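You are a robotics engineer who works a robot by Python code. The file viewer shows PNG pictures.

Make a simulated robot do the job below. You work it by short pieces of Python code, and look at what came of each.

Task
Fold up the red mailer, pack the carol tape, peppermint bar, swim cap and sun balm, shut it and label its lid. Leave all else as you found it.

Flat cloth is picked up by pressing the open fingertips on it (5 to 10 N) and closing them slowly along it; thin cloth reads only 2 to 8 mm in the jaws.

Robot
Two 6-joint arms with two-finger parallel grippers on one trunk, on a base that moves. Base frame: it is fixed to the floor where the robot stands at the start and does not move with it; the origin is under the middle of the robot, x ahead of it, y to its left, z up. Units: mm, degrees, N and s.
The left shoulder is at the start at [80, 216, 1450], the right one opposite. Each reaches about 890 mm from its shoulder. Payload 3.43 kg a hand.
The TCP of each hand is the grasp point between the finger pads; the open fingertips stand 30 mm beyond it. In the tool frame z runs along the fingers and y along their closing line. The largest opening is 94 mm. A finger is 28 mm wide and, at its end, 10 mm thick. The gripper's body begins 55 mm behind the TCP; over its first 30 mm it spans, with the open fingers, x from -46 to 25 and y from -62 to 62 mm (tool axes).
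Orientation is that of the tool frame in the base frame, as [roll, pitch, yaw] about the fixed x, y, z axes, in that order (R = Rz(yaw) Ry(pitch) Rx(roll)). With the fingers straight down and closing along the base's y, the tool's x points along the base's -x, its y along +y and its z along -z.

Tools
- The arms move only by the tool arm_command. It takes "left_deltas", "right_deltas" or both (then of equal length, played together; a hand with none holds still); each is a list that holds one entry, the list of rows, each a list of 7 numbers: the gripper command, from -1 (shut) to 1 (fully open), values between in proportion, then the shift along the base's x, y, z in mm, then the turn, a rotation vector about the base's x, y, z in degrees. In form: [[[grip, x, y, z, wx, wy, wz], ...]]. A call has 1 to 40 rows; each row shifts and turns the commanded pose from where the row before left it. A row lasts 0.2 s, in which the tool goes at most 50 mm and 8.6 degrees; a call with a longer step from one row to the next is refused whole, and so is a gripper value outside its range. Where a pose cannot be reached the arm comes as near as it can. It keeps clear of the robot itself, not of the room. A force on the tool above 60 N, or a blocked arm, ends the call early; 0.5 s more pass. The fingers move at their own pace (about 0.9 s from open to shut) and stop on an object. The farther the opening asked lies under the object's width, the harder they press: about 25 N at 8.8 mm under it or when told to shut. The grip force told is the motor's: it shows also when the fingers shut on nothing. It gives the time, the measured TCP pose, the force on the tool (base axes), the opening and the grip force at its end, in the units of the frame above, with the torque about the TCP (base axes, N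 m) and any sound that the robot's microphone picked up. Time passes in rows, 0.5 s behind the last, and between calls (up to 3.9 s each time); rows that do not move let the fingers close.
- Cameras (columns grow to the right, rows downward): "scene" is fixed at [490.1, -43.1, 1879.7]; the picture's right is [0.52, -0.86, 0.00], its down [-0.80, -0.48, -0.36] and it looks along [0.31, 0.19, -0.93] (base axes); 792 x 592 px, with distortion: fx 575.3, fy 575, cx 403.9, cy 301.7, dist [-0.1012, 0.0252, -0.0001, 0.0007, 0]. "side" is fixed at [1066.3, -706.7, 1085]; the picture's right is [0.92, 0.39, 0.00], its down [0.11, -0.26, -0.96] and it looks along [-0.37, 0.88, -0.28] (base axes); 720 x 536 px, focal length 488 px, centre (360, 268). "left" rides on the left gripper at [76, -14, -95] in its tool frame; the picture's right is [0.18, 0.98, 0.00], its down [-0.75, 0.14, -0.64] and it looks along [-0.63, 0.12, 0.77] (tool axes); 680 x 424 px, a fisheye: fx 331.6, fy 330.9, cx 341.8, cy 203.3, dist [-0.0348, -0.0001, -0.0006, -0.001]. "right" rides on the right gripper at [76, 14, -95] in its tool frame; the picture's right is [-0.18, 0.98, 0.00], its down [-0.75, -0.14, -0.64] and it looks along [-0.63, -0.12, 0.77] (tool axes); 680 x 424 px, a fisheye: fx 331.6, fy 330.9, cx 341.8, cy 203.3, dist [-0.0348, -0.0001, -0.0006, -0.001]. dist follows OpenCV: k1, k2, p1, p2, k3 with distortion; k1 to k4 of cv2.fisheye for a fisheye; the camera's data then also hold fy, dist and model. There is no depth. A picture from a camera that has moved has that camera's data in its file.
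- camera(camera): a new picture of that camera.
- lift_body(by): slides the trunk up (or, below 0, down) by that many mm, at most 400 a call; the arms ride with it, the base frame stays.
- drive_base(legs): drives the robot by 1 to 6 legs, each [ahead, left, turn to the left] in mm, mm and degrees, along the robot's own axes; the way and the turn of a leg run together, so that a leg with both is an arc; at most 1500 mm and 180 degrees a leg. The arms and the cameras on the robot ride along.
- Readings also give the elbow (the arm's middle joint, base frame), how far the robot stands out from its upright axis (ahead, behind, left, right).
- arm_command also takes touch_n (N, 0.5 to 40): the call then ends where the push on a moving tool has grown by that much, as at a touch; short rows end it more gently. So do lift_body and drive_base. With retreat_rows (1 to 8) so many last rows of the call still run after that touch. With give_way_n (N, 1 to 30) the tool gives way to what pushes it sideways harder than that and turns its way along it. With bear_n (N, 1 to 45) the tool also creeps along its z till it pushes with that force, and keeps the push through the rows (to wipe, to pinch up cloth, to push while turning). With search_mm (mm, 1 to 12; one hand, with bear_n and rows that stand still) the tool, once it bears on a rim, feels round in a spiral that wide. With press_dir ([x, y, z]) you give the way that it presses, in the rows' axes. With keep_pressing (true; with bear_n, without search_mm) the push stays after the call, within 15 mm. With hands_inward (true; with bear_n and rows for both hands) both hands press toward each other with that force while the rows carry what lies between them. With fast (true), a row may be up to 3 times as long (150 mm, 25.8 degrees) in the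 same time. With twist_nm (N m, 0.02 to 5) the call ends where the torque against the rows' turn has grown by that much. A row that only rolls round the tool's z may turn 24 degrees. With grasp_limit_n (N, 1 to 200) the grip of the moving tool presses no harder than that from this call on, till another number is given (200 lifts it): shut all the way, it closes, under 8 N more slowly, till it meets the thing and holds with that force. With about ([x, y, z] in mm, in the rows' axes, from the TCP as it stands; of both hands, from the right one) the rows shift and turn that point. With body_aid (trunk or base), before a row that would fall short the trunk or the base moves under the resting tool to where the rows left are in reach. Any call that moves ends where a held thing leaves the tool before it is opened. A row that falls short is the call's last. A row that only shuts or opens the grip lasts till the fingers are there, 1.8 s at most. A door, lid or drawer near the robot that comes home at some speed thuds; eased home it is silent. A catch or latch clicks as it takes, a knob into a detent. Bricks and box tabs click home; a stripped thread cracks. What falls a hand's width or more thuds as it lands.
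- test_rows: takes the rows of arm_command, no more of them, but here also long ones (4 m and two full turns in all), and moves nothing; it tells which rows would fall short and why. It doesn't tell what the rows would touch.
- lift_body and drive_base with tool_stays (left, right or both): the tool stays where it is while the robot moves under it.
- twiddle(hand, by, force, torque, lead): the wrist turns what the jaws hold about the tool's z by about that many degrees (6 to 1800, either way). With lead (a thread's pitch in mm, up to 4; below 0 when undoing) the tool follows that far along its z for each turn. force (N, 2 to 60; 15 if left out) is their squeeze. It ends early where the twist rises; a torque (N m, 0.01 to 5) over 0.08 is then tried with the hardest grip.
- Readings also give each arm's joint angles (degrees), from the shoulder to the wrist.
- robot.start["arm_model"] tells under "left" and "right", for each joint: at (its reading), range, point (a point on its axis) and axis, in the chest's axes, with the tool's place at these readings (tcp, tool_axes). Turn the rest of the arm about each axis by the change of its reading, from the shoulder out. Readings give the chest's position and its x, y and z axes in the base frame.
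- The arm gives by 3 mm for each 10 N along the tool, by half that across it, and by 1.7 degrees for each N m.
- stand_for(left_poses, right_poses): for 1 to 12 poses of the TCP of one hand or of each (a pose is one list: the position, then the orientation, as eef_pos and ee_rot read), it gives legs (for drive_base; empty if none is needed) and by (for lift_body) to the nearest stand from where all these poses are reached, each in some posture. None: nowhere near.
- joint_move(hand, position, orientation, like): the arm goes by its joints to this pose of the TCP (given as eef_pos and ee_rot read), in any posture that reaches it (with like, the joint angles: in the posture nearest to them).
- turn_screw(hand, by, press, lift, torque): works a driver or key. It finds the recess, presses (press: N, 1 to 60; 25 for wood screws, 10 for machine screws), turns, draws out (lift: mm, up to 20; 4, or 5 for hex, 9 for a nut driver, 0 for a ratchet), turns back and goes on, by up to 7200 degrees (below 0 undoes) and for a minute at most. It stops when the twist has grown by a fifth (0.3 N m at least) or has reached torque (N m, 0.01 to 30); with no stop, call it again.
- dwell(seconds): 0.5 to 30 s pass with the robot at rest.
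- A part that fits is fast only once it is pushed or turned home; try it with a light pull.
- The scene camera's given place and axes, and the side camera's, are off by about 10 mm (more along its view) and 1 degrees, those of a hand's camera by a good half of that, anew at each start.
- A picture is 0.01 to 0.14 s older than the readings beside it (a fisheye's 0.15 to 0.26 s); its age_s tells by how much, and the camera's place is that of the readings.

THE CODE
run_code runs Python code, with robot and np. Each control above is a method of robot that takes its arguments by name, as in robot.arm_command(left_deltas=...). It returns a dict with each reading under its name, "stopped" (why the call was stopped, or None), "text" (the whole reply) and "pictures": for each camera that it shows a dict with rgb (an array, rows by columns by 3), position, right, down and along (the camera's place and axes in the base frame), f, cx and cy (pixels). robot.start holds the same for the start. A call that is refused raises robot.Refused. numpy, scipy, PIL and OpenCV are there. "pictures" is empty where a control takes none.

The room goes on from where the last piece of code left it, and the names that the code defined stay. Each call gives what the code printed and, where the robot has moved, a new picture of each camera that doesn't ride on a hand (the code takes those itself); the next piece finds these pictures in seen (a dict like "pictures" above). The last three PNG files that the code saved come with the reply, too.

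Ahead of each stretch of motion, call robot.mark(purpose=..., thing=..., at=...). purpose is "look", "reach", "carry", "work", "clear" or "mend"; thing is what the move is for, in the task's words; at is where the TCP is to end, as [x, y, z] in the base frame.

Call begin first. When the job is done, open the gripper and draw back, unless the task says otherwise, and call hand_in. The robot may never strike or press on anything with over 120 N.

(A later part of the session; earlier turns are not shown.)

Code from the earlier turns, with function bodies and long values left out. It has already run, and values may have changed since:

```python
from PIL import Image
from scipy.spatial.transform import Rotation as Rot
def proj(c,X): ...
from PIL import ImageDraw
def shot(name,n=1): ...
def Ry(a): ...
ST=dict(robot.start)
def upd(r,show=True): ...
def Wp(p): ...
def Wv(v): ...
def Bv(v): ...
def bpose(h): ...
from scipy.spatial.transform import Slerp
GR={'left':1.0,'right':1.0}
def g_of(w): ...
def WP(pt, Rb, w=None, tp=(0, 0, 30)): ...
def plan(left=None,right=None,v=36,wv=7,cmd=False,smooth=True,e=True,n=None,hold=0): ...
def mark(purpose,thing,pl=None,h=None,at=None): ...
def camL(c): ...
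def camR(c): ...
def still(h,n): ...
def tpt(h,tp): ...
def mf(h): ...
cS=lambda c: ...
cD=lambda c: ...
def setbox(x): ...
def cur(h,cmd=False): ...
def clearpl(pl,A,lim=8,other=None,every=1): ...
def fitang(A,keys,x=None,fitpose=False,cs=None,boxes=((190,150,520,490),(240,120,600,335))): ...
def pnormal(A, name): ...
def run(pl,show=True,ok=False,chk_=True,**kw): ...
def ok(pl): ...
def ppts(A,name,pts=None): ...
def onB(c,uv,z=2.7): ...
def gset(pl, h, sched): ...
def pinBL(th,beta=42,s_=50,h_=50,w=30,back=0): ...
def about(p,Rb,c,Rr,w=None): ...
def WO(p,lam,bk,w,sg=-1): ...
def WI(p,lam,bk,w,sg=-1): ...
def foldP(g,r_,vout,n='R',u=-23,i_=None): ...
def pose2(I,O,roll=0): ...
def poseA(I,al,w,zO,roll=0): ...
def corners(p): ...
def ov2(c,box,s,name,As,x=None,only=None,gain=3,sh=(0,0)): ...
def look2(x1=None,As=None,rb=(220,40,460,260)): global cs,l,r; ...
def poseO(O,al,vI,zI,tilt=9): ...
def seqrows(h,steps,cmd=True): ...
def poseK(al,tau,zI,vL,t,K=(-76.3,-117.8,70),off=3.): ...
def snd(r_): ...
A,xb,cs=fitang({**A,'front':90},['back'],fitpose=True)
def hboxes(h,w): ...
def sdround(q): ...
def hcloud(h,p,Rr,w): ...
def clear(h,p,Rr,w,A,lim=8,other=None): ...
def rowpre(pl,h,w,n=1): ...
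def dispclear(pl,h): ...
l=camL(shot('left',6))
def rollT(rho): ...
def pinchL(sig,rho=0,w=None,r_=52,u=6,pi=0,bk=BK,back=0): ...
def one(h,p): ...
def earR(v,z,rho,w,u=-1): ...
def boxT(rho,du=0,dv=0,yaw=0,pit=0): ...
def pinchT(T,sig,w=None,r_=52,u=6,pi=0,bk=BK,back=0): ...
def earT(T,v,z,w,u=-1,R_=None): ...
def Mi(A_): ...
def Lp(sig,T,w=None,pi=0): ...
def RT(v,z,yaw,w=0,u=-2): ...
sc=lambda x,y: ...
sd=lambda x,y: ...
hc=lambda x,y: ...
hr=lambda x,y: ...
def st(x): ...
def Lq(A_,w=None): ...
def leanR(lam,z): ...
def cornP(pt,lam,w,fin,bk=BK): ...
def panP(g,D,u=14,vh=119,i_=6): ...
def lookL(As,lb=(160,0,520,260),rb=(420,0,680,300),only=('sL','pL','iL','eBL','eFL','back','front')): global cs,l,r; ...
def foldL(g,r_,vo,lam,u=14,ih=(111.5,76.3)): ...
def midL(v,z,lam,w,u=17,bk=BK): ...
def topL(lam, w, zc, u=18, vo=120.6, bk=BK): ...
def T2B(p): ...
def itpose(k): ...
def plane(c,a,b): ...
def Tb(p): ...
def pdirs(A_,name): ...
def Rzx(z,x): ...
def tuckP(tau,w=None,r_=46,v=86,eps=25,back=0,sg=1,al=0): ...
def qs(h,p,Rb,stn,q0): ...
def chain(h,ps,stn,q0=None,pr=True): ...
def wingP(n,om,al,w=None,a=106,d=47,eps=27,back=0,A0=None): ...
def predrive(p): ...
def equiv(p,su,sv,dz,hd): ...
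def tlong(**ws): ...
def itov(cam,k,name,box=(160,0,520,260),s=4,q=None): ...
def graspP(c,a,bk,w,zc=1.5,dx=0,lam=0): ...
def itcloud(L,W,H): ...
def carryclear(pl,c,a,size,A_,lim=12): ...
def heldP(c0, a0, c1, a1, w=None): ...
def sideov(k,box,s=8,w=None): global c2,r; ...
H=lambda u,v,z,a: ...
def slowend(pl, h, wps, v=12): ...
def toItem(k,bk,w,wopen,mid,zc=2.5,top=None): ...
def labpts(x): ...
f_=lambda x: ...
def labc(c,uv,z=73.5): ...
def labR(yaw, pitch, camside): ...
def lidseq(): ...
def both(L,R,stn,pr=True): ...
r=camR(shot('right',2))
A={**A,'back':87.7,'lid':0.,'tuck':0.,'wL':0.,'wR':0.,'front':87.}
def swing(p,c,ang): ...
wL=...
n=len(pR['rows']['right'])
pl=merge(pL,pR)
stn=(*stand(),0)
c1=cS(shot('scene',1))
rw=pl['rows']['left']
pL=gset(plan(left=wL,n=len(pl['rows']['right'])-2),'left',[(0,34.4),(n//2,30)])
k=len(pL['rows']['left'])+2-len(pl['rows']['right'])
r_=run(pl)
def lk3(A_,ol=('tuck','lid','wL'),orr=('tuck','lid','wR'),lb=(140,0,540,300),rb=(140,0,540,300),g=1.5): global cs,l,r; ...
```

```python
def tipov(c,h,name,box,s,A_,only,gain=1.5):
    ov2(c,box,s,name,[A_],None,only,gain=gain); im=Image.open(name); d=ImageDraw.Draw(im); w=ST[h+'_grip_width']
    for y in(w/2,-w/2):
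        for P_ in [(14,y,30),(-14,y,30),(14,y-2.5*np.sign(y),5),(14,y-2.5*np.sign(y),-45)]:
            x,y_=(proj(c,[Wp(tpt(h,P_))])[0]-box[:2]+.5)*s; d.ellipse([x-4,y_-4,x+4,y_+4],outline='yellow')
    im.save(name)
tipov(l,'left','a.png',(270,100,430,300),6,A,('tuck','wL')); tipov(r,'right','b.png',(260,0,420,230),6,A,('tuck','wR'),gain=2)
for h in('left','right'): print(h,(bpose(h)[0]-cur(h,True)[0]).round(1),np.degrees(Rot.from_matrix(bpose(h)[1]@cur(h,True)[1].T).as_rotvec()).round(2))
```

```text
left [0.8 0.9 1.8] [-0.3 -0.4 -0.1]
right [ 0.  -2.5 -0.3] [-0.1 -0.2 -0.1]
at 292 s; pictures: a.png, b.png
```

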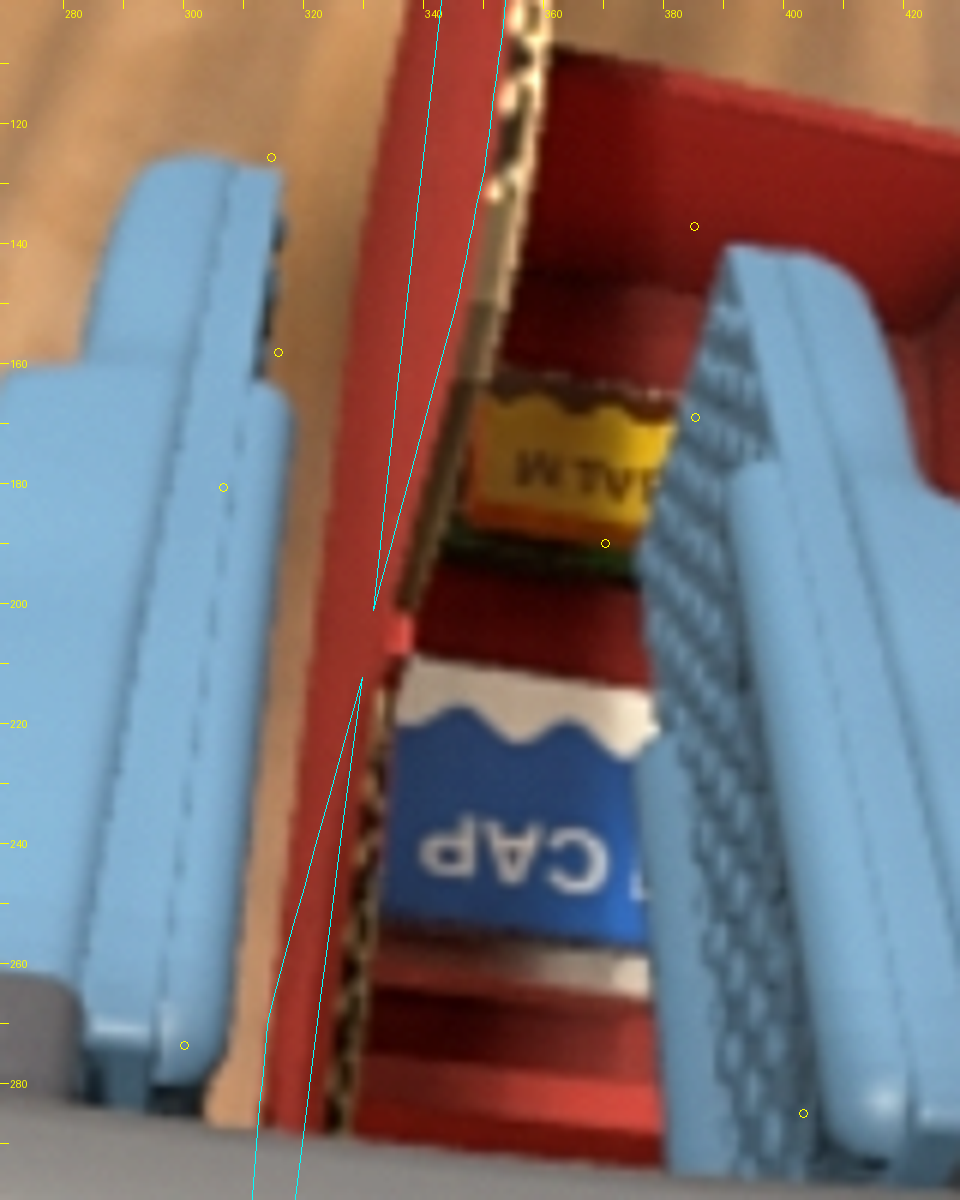

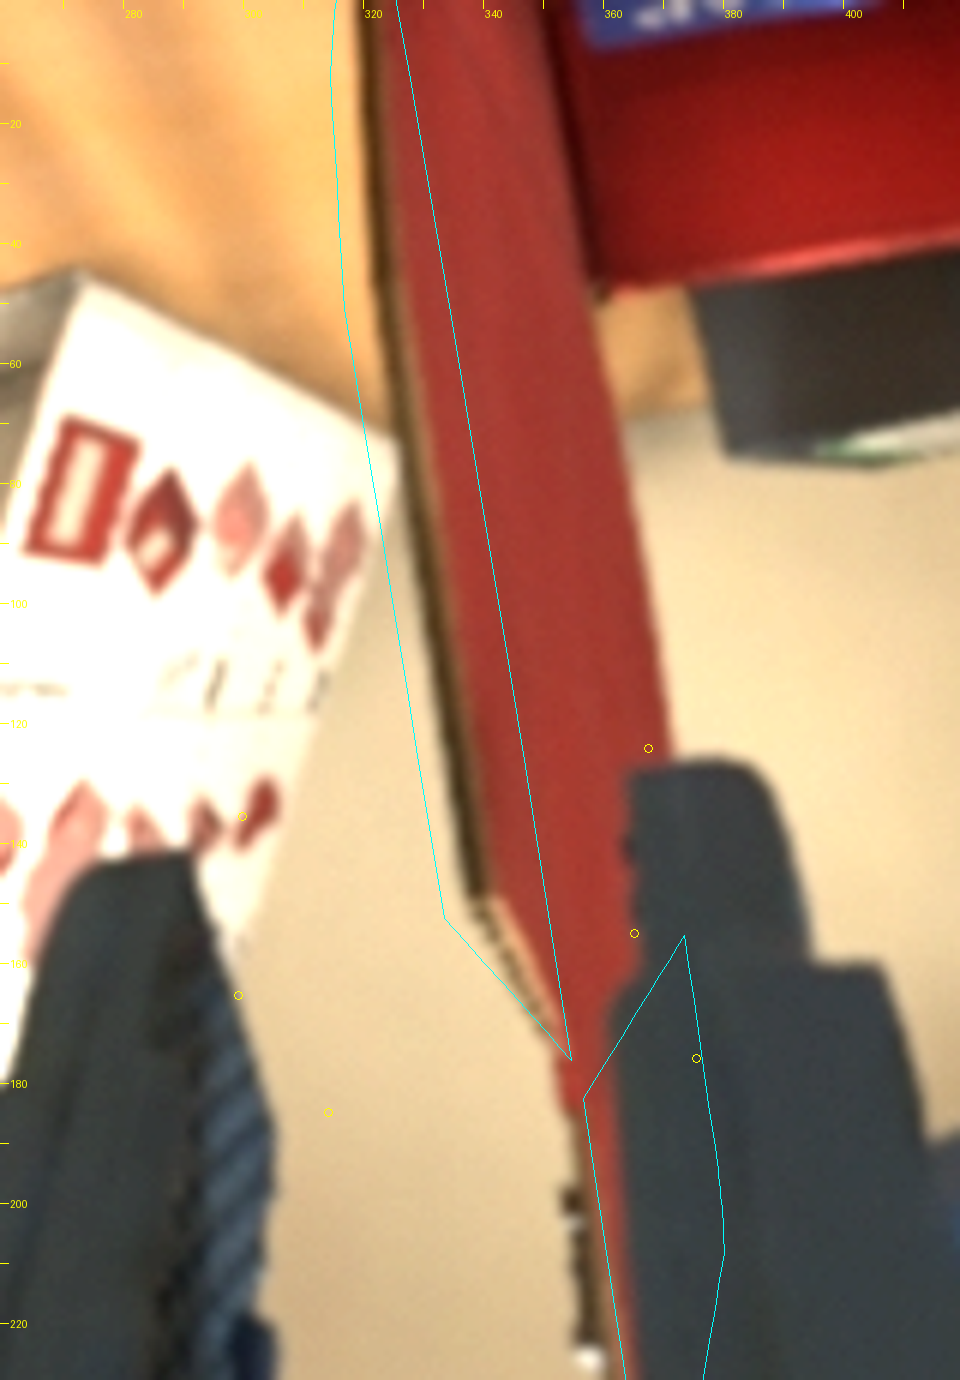

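```python
setbox([-12.4,-37.0,4.55]); A={**A,'wR':2.5}
gL=tuckP(0,30); gR=wingP('R',2.5,0,30)
pl=plan(left=[gL],right=[gR],v=16,hold=1); print(len(pl['rows']['left']),ok(pl)); clearpl(pl,A,7)
mark('reach','red mailer',pl,'left'); r_=run(pl)
for h in('left','right'): print(h,(bpose(h)[0]-cur(h,True)[0]).round(1))
lk3(A)
```

```text
7 True
t 293.2 stopped: None
  left tip [ 87.3  59.3 254.8] z [-0.017, -0.906, -0.423] F [ 0.4 -0.9  0.2] T [-0.03, -0.01, 0.0] w 29.5 0.2 q [   3.   35.   69.   66. -100.  104.]
  right tip [  85.  -128.6  167.1] z [0.024, 0.889, -0.457] F [-0.5 -0.4 -0.5] T [-0.02, 0.01, 0.02] w 30.2 0.2 q [  15.   36.   53.   62. -102.  -94.]
left [-0.7  0.4 -0.9]
right [ 1.4 -0.3 -0.8]
at 293 s; pictures: scene, side, a.png, b.png, c.png
```

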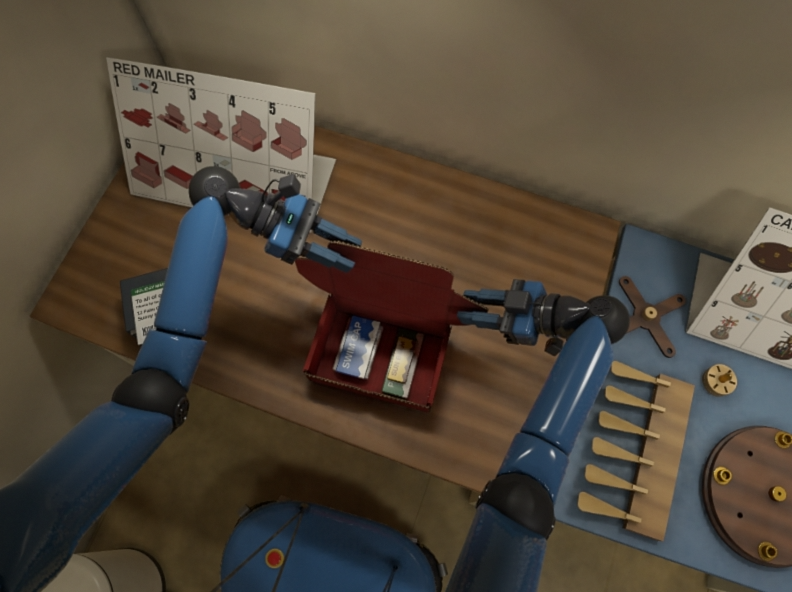

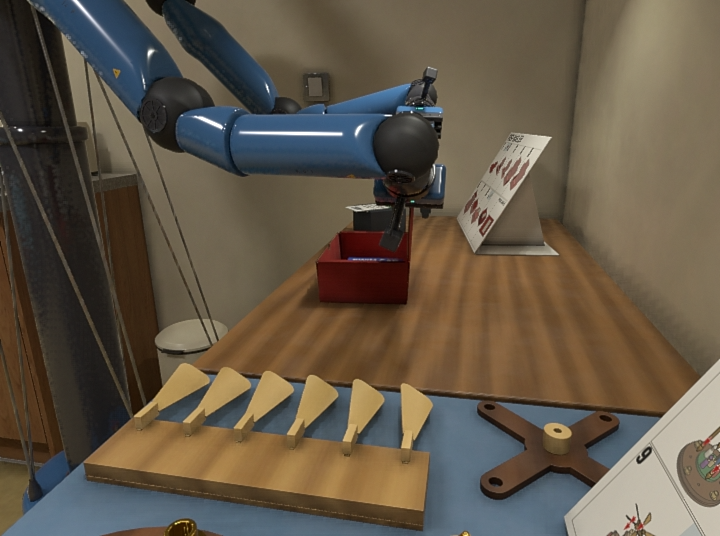

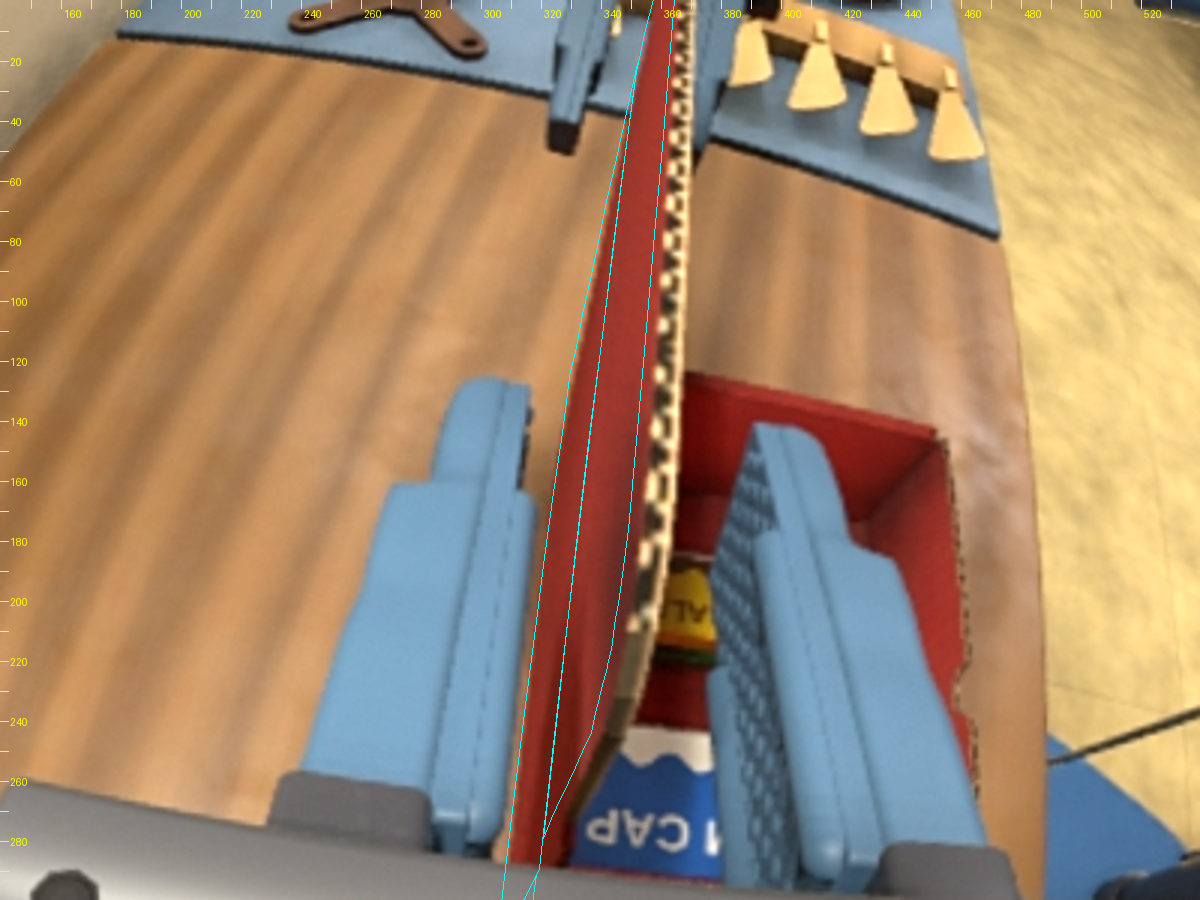

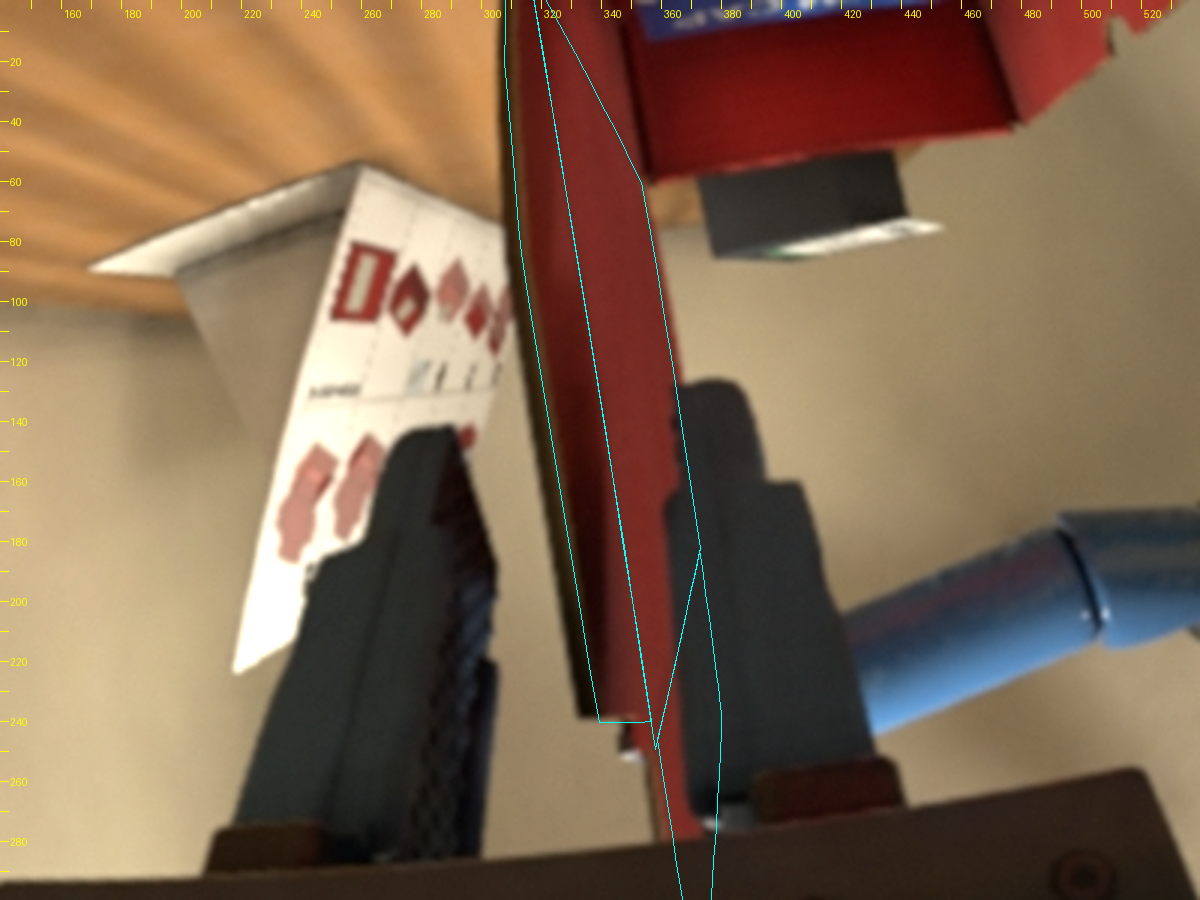

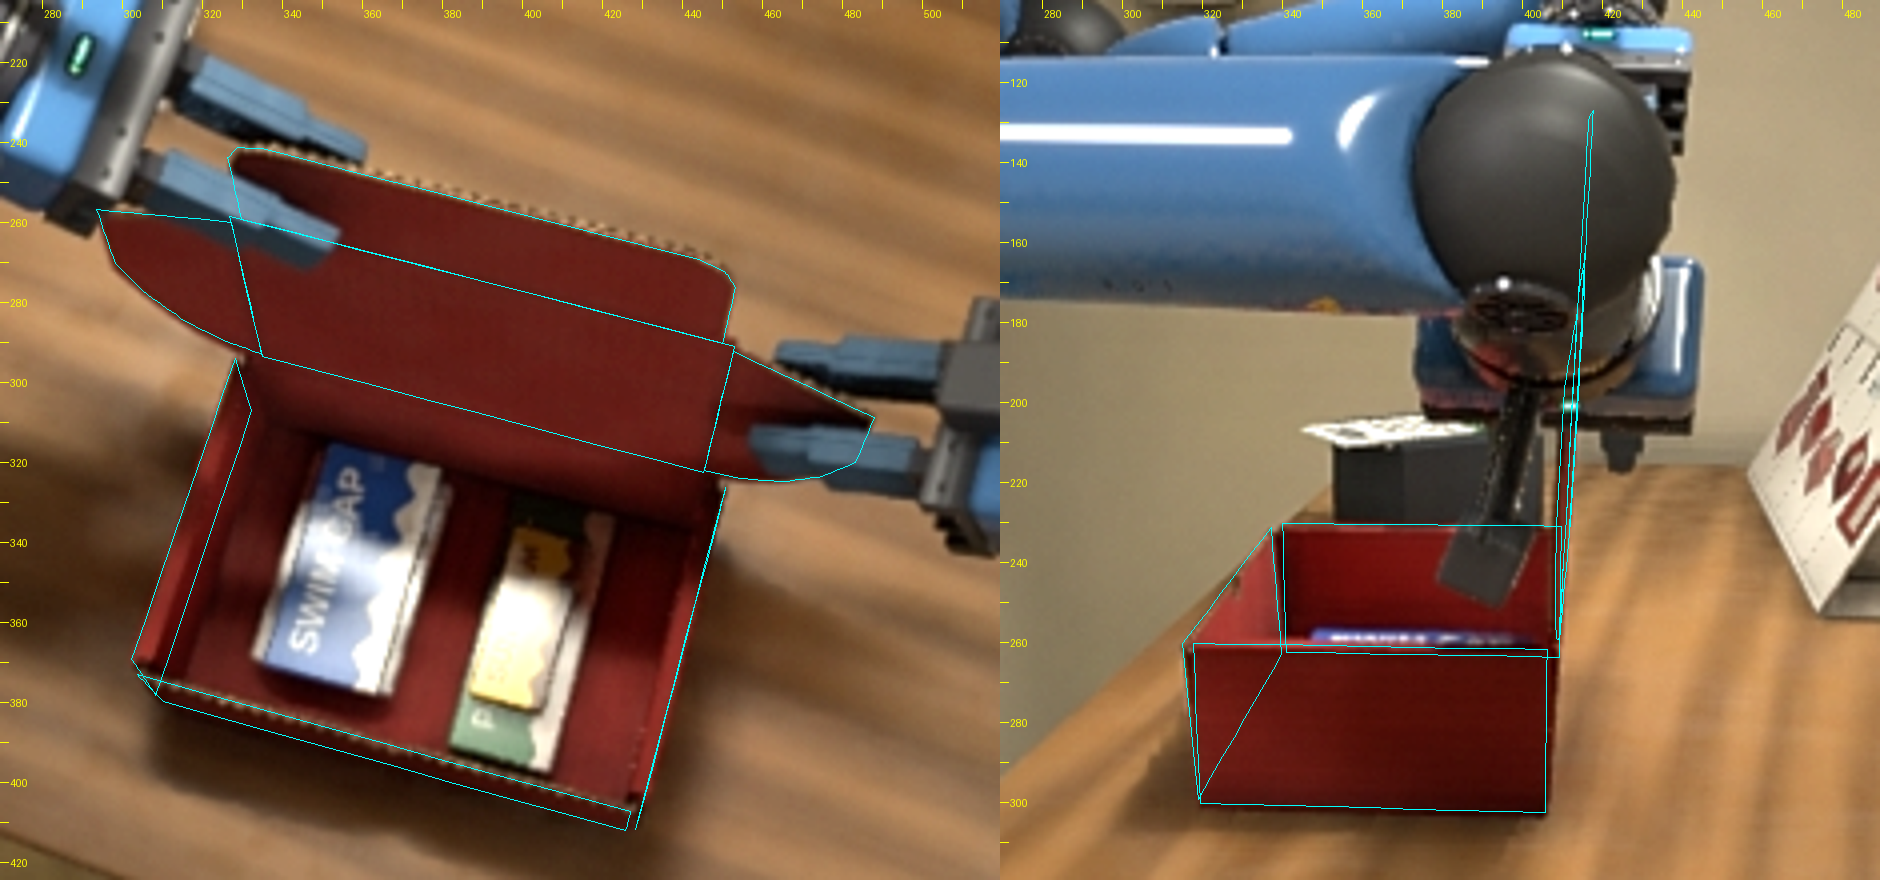

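```python
mark('reach','red mailer',at=bpose('left')[0])
GR['left']=GR['right']=-1.; r_=upd(robot.arm_command(left_deltas=[still('left',3)],right_deltas=[still('right',3)])); print(mf('left'),mf('right'))
pL0,RL0=bpose('left'); pR0,RR0=bpose('right')
cT=ppts(A,'tuck',[(296.5,86)])[0]; cT=cT-RL0[:,1]*((cT-pL0)@RL0[:,1]); print(cT,ppts(A,'tuck',[(296.5,86)])[0])
pc,Rc_=cur('left',True); off=pc-pL0
def rollL(tau): p,R_,_=about(pL0,RL0,cT,Ry(-tau)); return (p+off,Ry(-tau)@Rc_,None)
pl=plan(left=[rollL(t) for t in np.linspace(0,120,11)[1:]],v=30,wv=7,cmd=True,hold=2); n=len(pl['rows']['left']); print(n,ok(pl))
taus=[np.degrees(Rot.from_matrix(R_@Rc_.T).magnitude()) for R_ in pl['sm']['left'][1]]
for i in range(0,len(taus),2):
    print(round(taus[i]),[c for c in clear('left',pl['sm']['left'][0][i],pl['sm']['left'][1][i],6.5,{**A,'tuck':taus[i]},20,('right',pR0,RR0,6.5)) if c[2]!='tuck'])
```

```text
t 294.6 stopped: None
  left tip [ 87.9  59.4 254.9] z [-0.012, -0.906, -0.423] F [ 0.5 -0.4 -0.1] T [-0.07, 0.03, 0.01] w 6.7 24.8 q [   3.   35.   69.   66. -100.  104.]
  right tip [  84.9 -128.6  166.6] z [0.017, 0.889, -0.458] F [-1.1  0.5  0.1] T [-0.01, 0.0, 0.01] w 6.5 25.2 q [  15.   36.   53.   62. -102.  -94.]
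[ 0.2 -0.1 -0.2] [-0.4  0.3 -0.1]
[ 86.2  86.  222.5] [ 86.6  86.  222.5]
21 True
0 [(20, 'tip+', 'lid')]
10 [(20, 'tip+', 'lid')]
24 [(20, 'tip+', 'lid')]
37 [(19, 'tip+', 'lid')]
51 [(19, 'tip+', 'lid')]
65 [(19, 'tip+', 'lid')]
79 [(19, 'tip+', 'lid')]
92 [(18, 'tip+', 'lid')]
106 [(14, 'tip+', 'lid')]
118 [(11, 'tip+', 'lid'), (16, 'body', 'wL')]
at 295 s; pictures: scene, side
```

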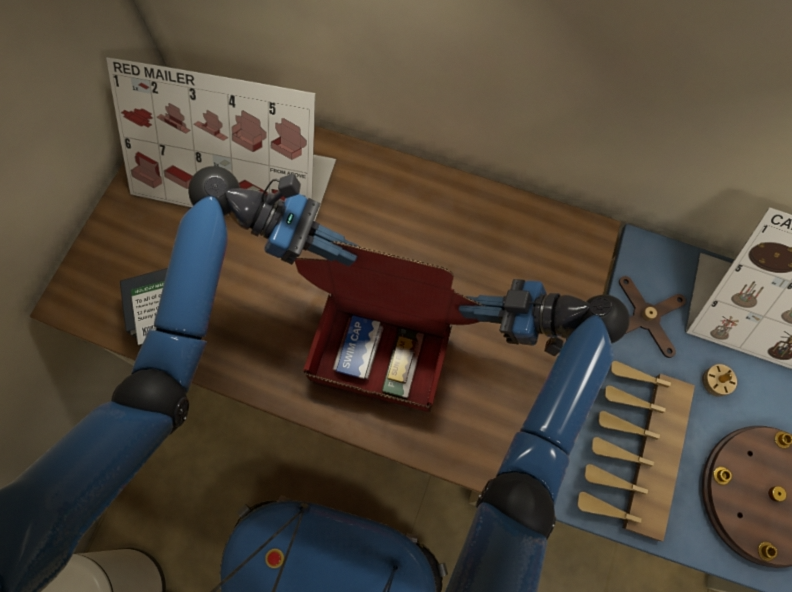

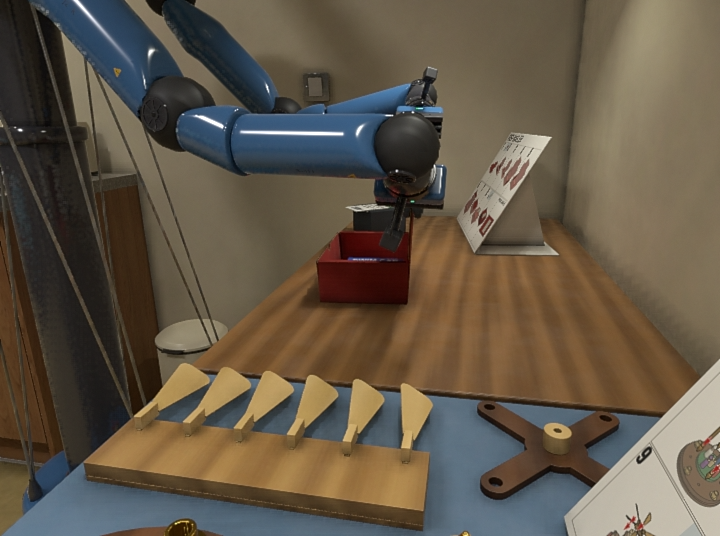

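```python
mark('work','red mailer',pl,'left'); r_=run(pl,touch_n=22); print(mf('left'),mf('right'),snd(r_))
tau=np.degrees(Rot.from_matrix(bpose('left')[1]@RL0.T).magnitude()); print(tau)
lk3({**A,'tuck':tau})
```

```text
t 299.2 stopped: None
  left tip [ 57.6  58.7 207. ] z [0.381, -0.904, 0.195] F [ 1.4 -1.1  1.9] T [-0.08, 0.08, 0.05] w 6.8 25.4 q [  4.  14.  67. 104. -74. -38.]
  right tip [  84.4 -127.5  168.2] z [0.019, 0.889, -0.457] F [-1.1  1.6  2.2] T [-0.18, -0.23, 0.05] w 6.5 25.0 q [  15.   36.   53.   62. -102.  -95.]
[ 1.2 -0.9  2. ] [-1.   1.3  1.8] []
119.87854703178911
at 299 s; pictures: scene, side, a.png, b.png, c.png
```

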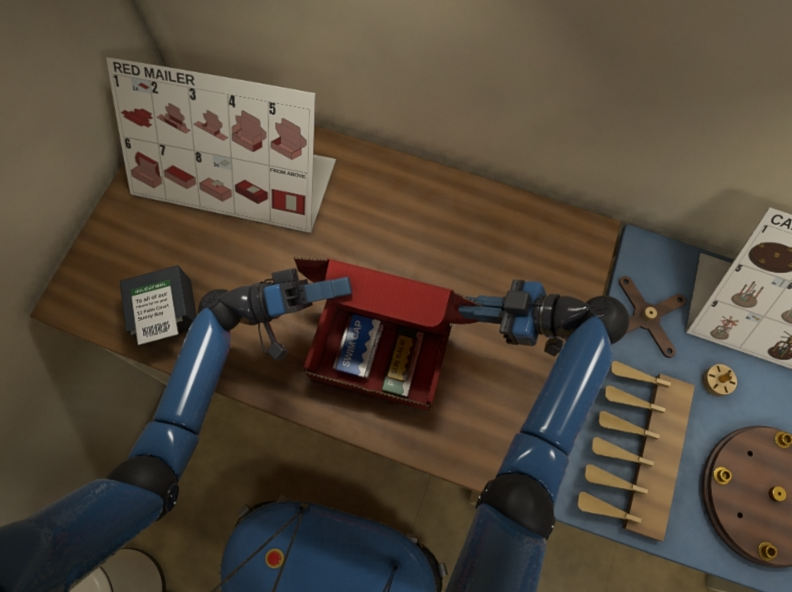

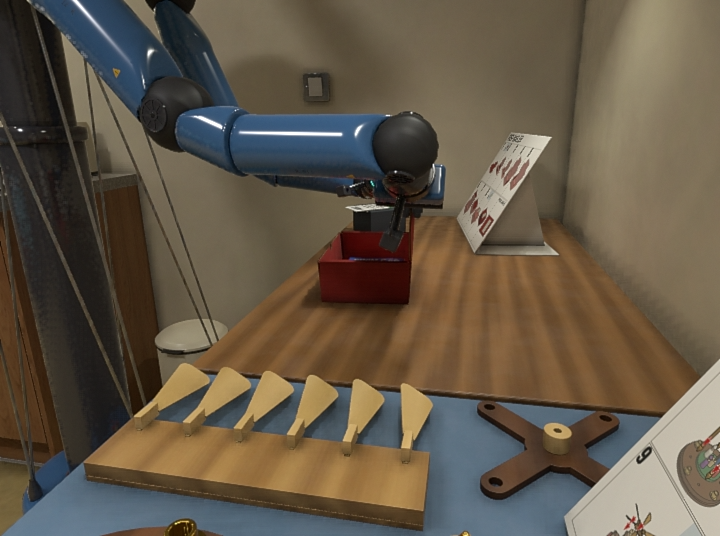

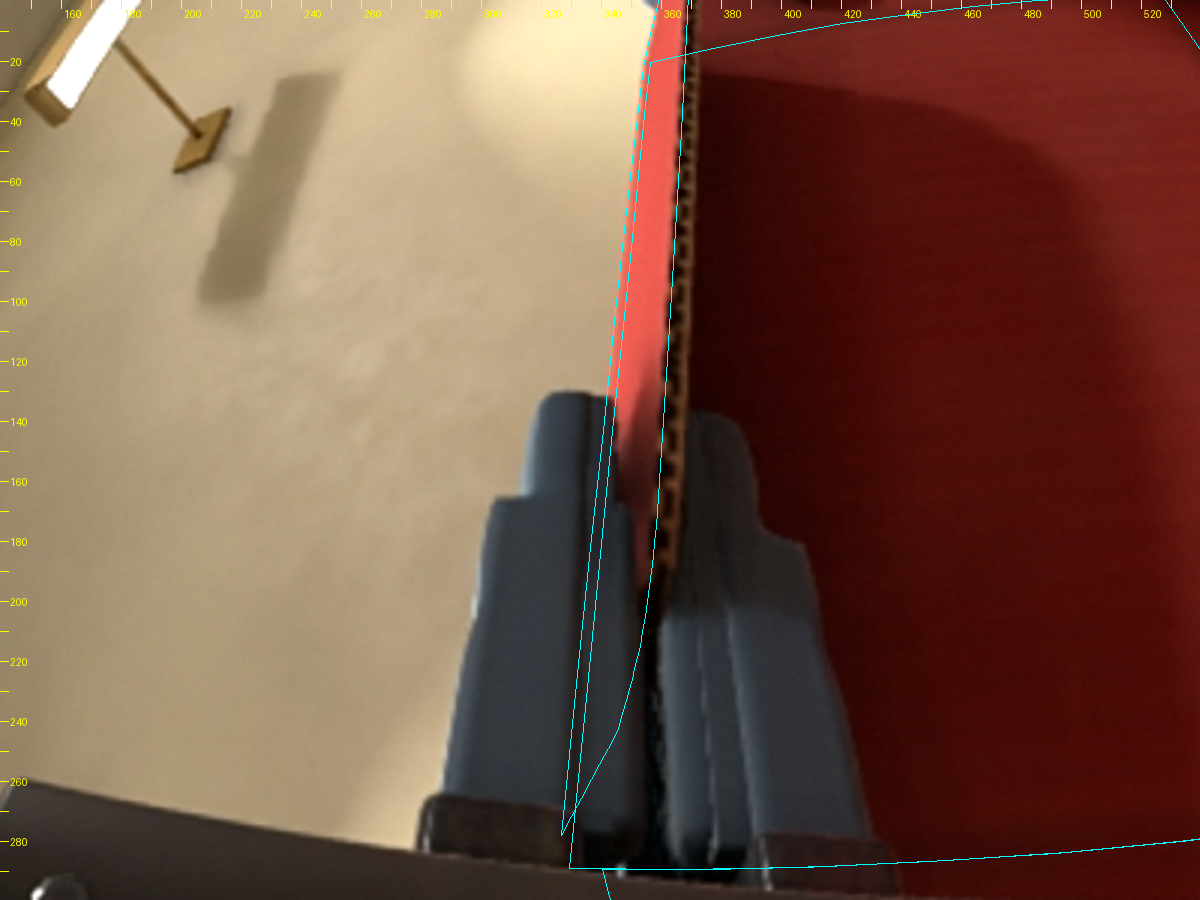

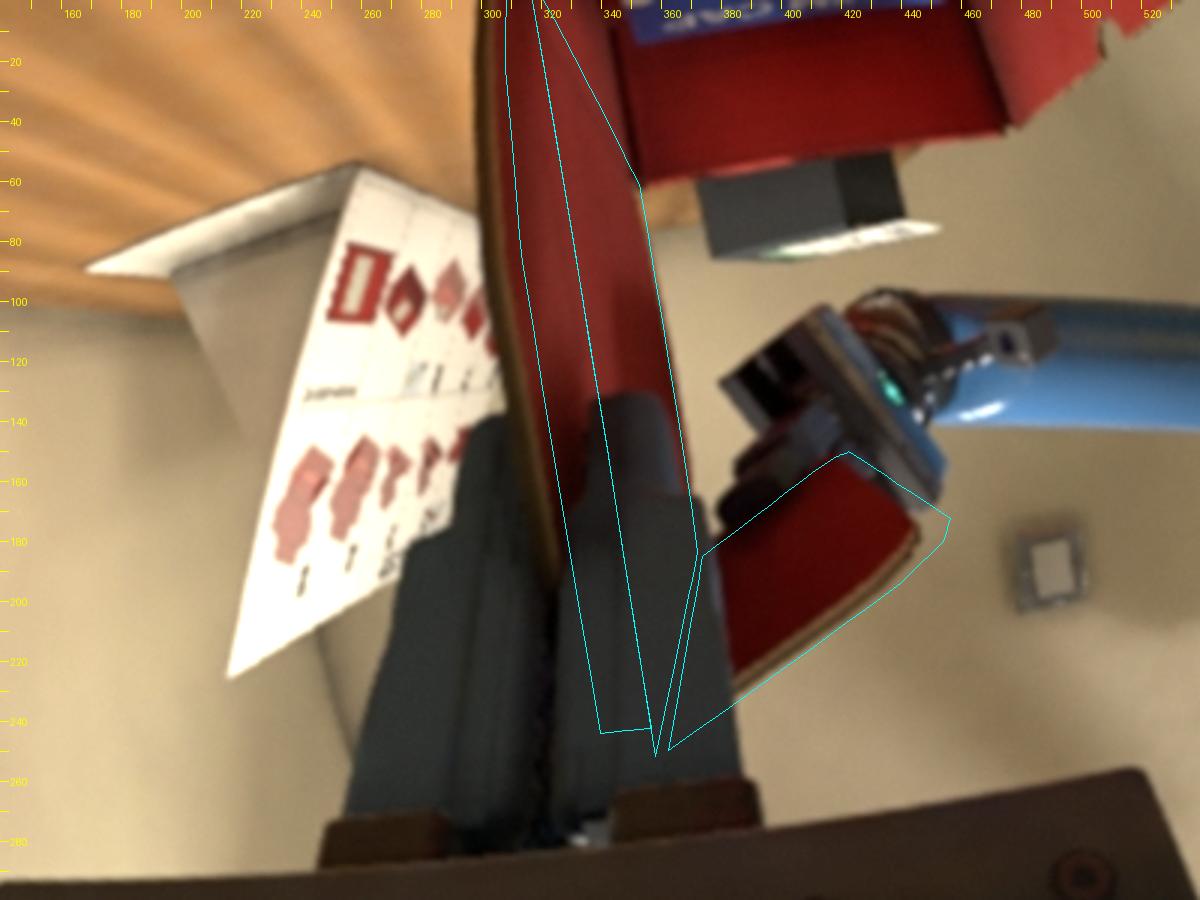

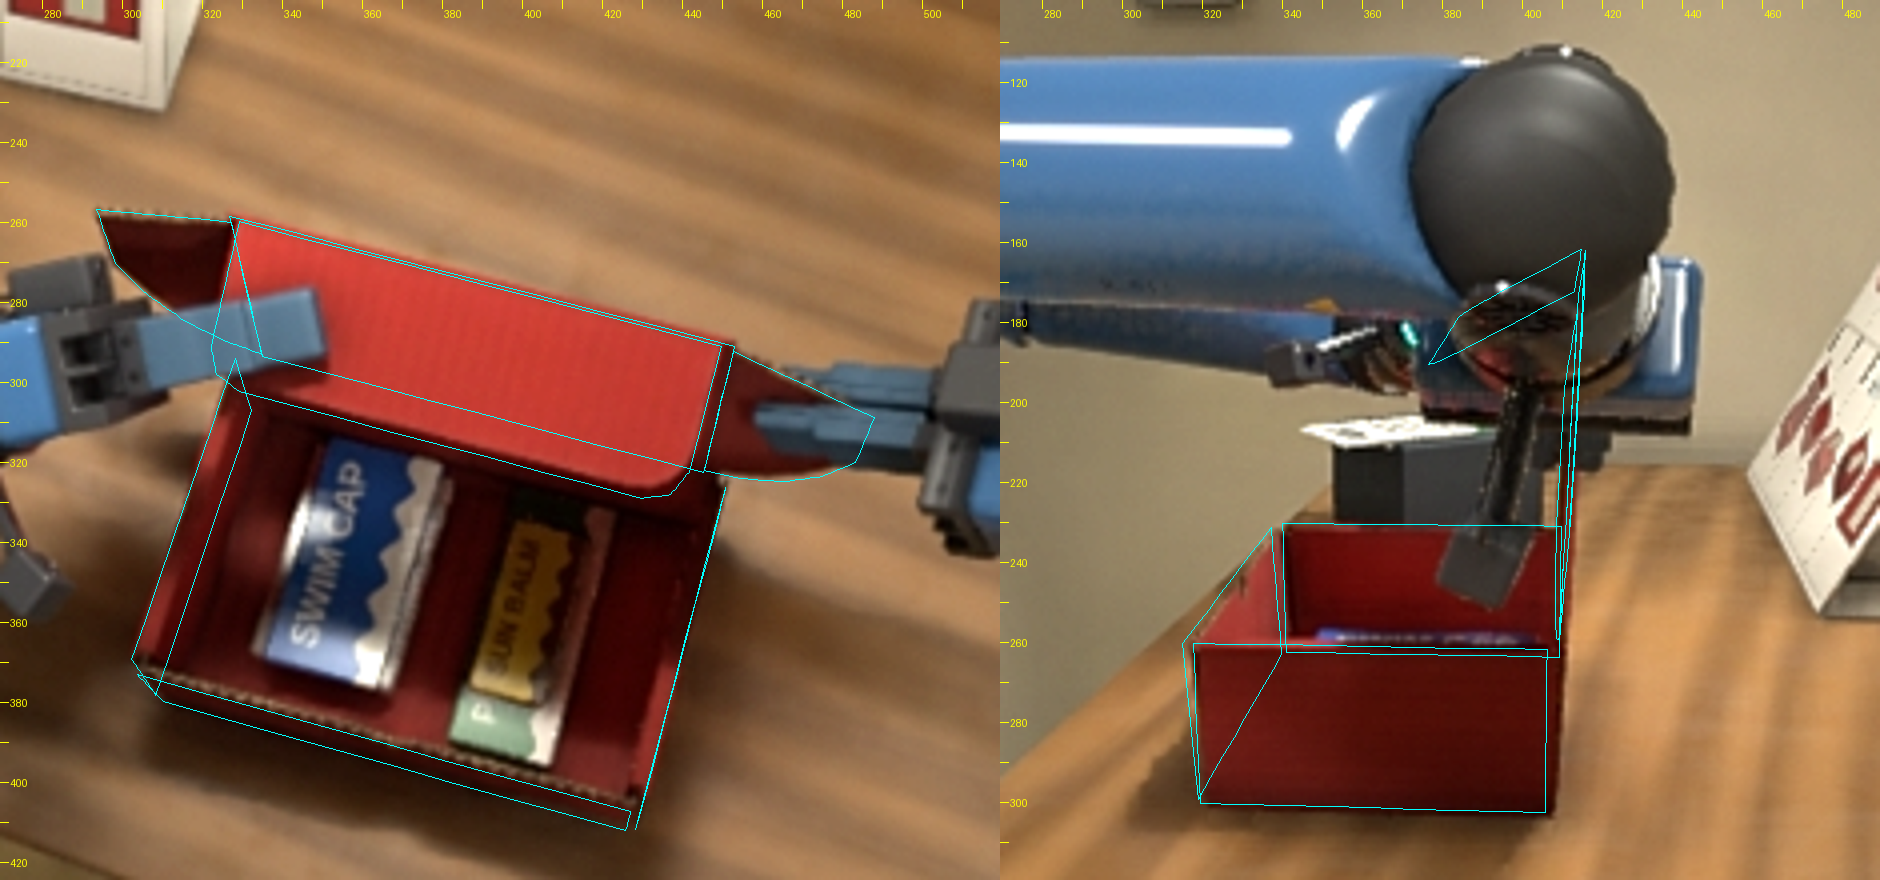

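```python
pc,Rc_=cur('left',True); nout=-pnormal({**A,'tuck':120},'tuck'); print(nout,Rc_[:,1])
A1={**A,'tuck':60.}
preL=wingP('L',8,0,30,back=64)
w1=(pc+nout*20-Rc_[:,2]*14,Rc_,52); w2=(pc+nout*30-Rc_[:,2]*72,Ry(-6)@Rc_,52)
sl=Slerp([0,1],Rot.from_matrix([w2[1],preL[1]]))
w3=WP((40,178,212),sl(.45).as_matrix(),30); 
pl=plan(left=[w1,w2,w3,preL],v=34,wv=7.5,cmd=True); n=len(pl['rows']['left']); pl=rowpre(gset(pl,'left',[(0,52),(6,30)]),'left',24,1); print(n,ok(pl))
for i,(p,R_,g_) in enumerate(zip(*pl['sm']['left'])):
    print(i,(p+30*R_[:,2]).round(0),round((g_+1)*47),clear('left',p,R_,(g_+1)*47,A1,16))
chain('left',list(zip(*pl['sm']['left'][:2]))[::2],stn); print(dispclear(pl,'left'))
```

```text
[-0.5 -0.   0.9] [ 0.5 -0.  -0.9]
14 True
0 [ 58.  59. 208.] 0 [(10, 'tip+', 'lid'), (10, 'tip-', 'tuck'), (14, 'body', 'wL')]
1 [ 58.  59. 208.] 24 [(5, 'tip-', 'tuck'), (6, 'tip+', 'lid'), (14, 'body', 'wL')]
2 [ 48.  66. 220.] 52 [(-4, 'tip-', 'tuck'), (8, 'tip+', 'lid')]
3 [ 29.  91. 223.] 52 [(5, 'tip-', 'tuck')]
4 [ 16. 122. 222.] 52 []
5 [ 17. 140. 220.] 52 []
6 [ 22. 156. 218.] 52 []
7 [ 29. 168. 216.] 52 []
8 [ 36. 176. 213.] 30 []
9 [ 43. 179. 211.] 30 []
10 [ 49. 180. 208.] 30 []
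11 [ 55. 181. 205.] 30 [(15, 'tip+', 'wL')]
12 [ 61. 182. 203.] 30 [(14, 'tip+', 'wL')]
13 [ 68. 184. 200.] 30 [(14, 'tip+', 'wL')]
14 [ 73. 184. 198.] 30 [(14, 'tip+', 'wL')]
15 [ 75. 185. 197.] 30 [(14, 'tip+', 'wL')]
   left [4, 15, 67, 105, -74, -38] [5, 13, 72, 104, -74, -35] [13, 10, 74, 104, -84, -39] [18, 16, 70, 97, -93, -47] [20, 22, 65, 89, -99, -57] [19, 26, 65, 81, -101, -66] [18, 29, 65, 72, -102, -76] [17, 30, 67, 65, -102, -83]
[105. 105. 109.  93.  74.  78.  89. 102.  97.  93.  95. 101. 110. 118. 123. 125.]
at 299 s; pictures: scene, side
```

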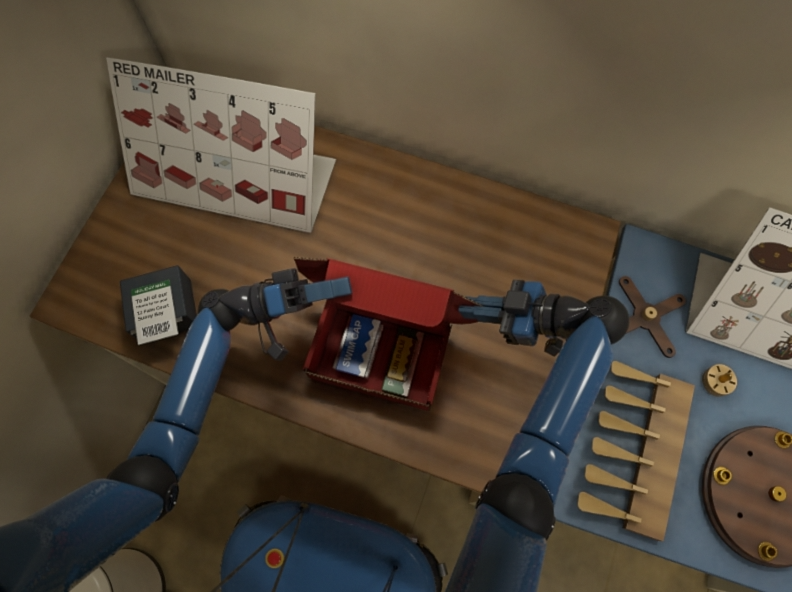

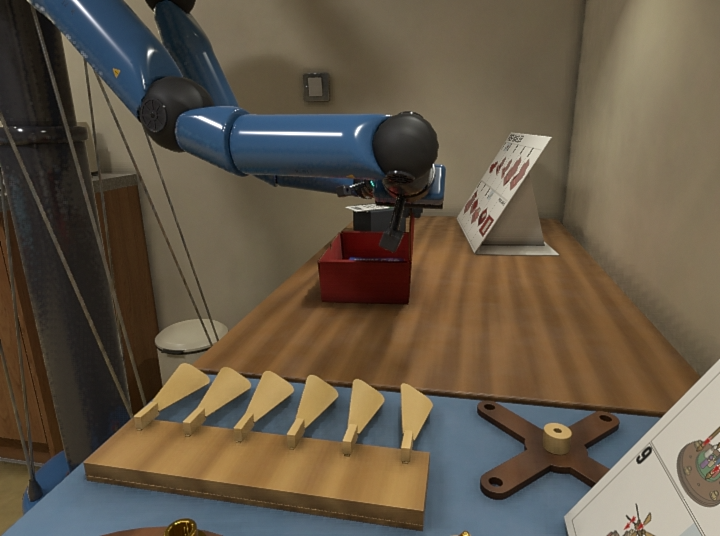

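```python
mark('reach','red mailer',pl,'left'); r_=run(pl); print(snd(r_),Bv(ST['right_ft_force']))
A2,xb,cs=fitang({**A,'tuck':60},['tuck','lid','wL'],fitpose=True)
lk3({**A,'tuck':A2['tuck']})
```

```text
t 303.1 stopped: None
  left tip [ 75.3 185.1 196.7] z [0.109, -0.882, -0.458] F [-0.6 -0.5 -0.7] T [-0.02, 0.03, -0.01] w 29.9 0.0 q [  16.   31.   68.   64. -102.  -84.]
  right tip [  84.7 -128.   168.2] z [0.018, 0.89, -0.455] F [ 0.8 -1.3  2. ] T [-0.11, -0.07, -0.03] w 6.5 25.0 q [  15.   36.   53.   62. -102.  -94.]
[] [ 0.8 -1.3  2. ]
{'tuck': 60.0, 'lid': 1.0, 'wL': 0.4} [-8.0, -37.9, 4.7]
at 303 s; pictures: scene, side, a.png, b.png, c.png
```

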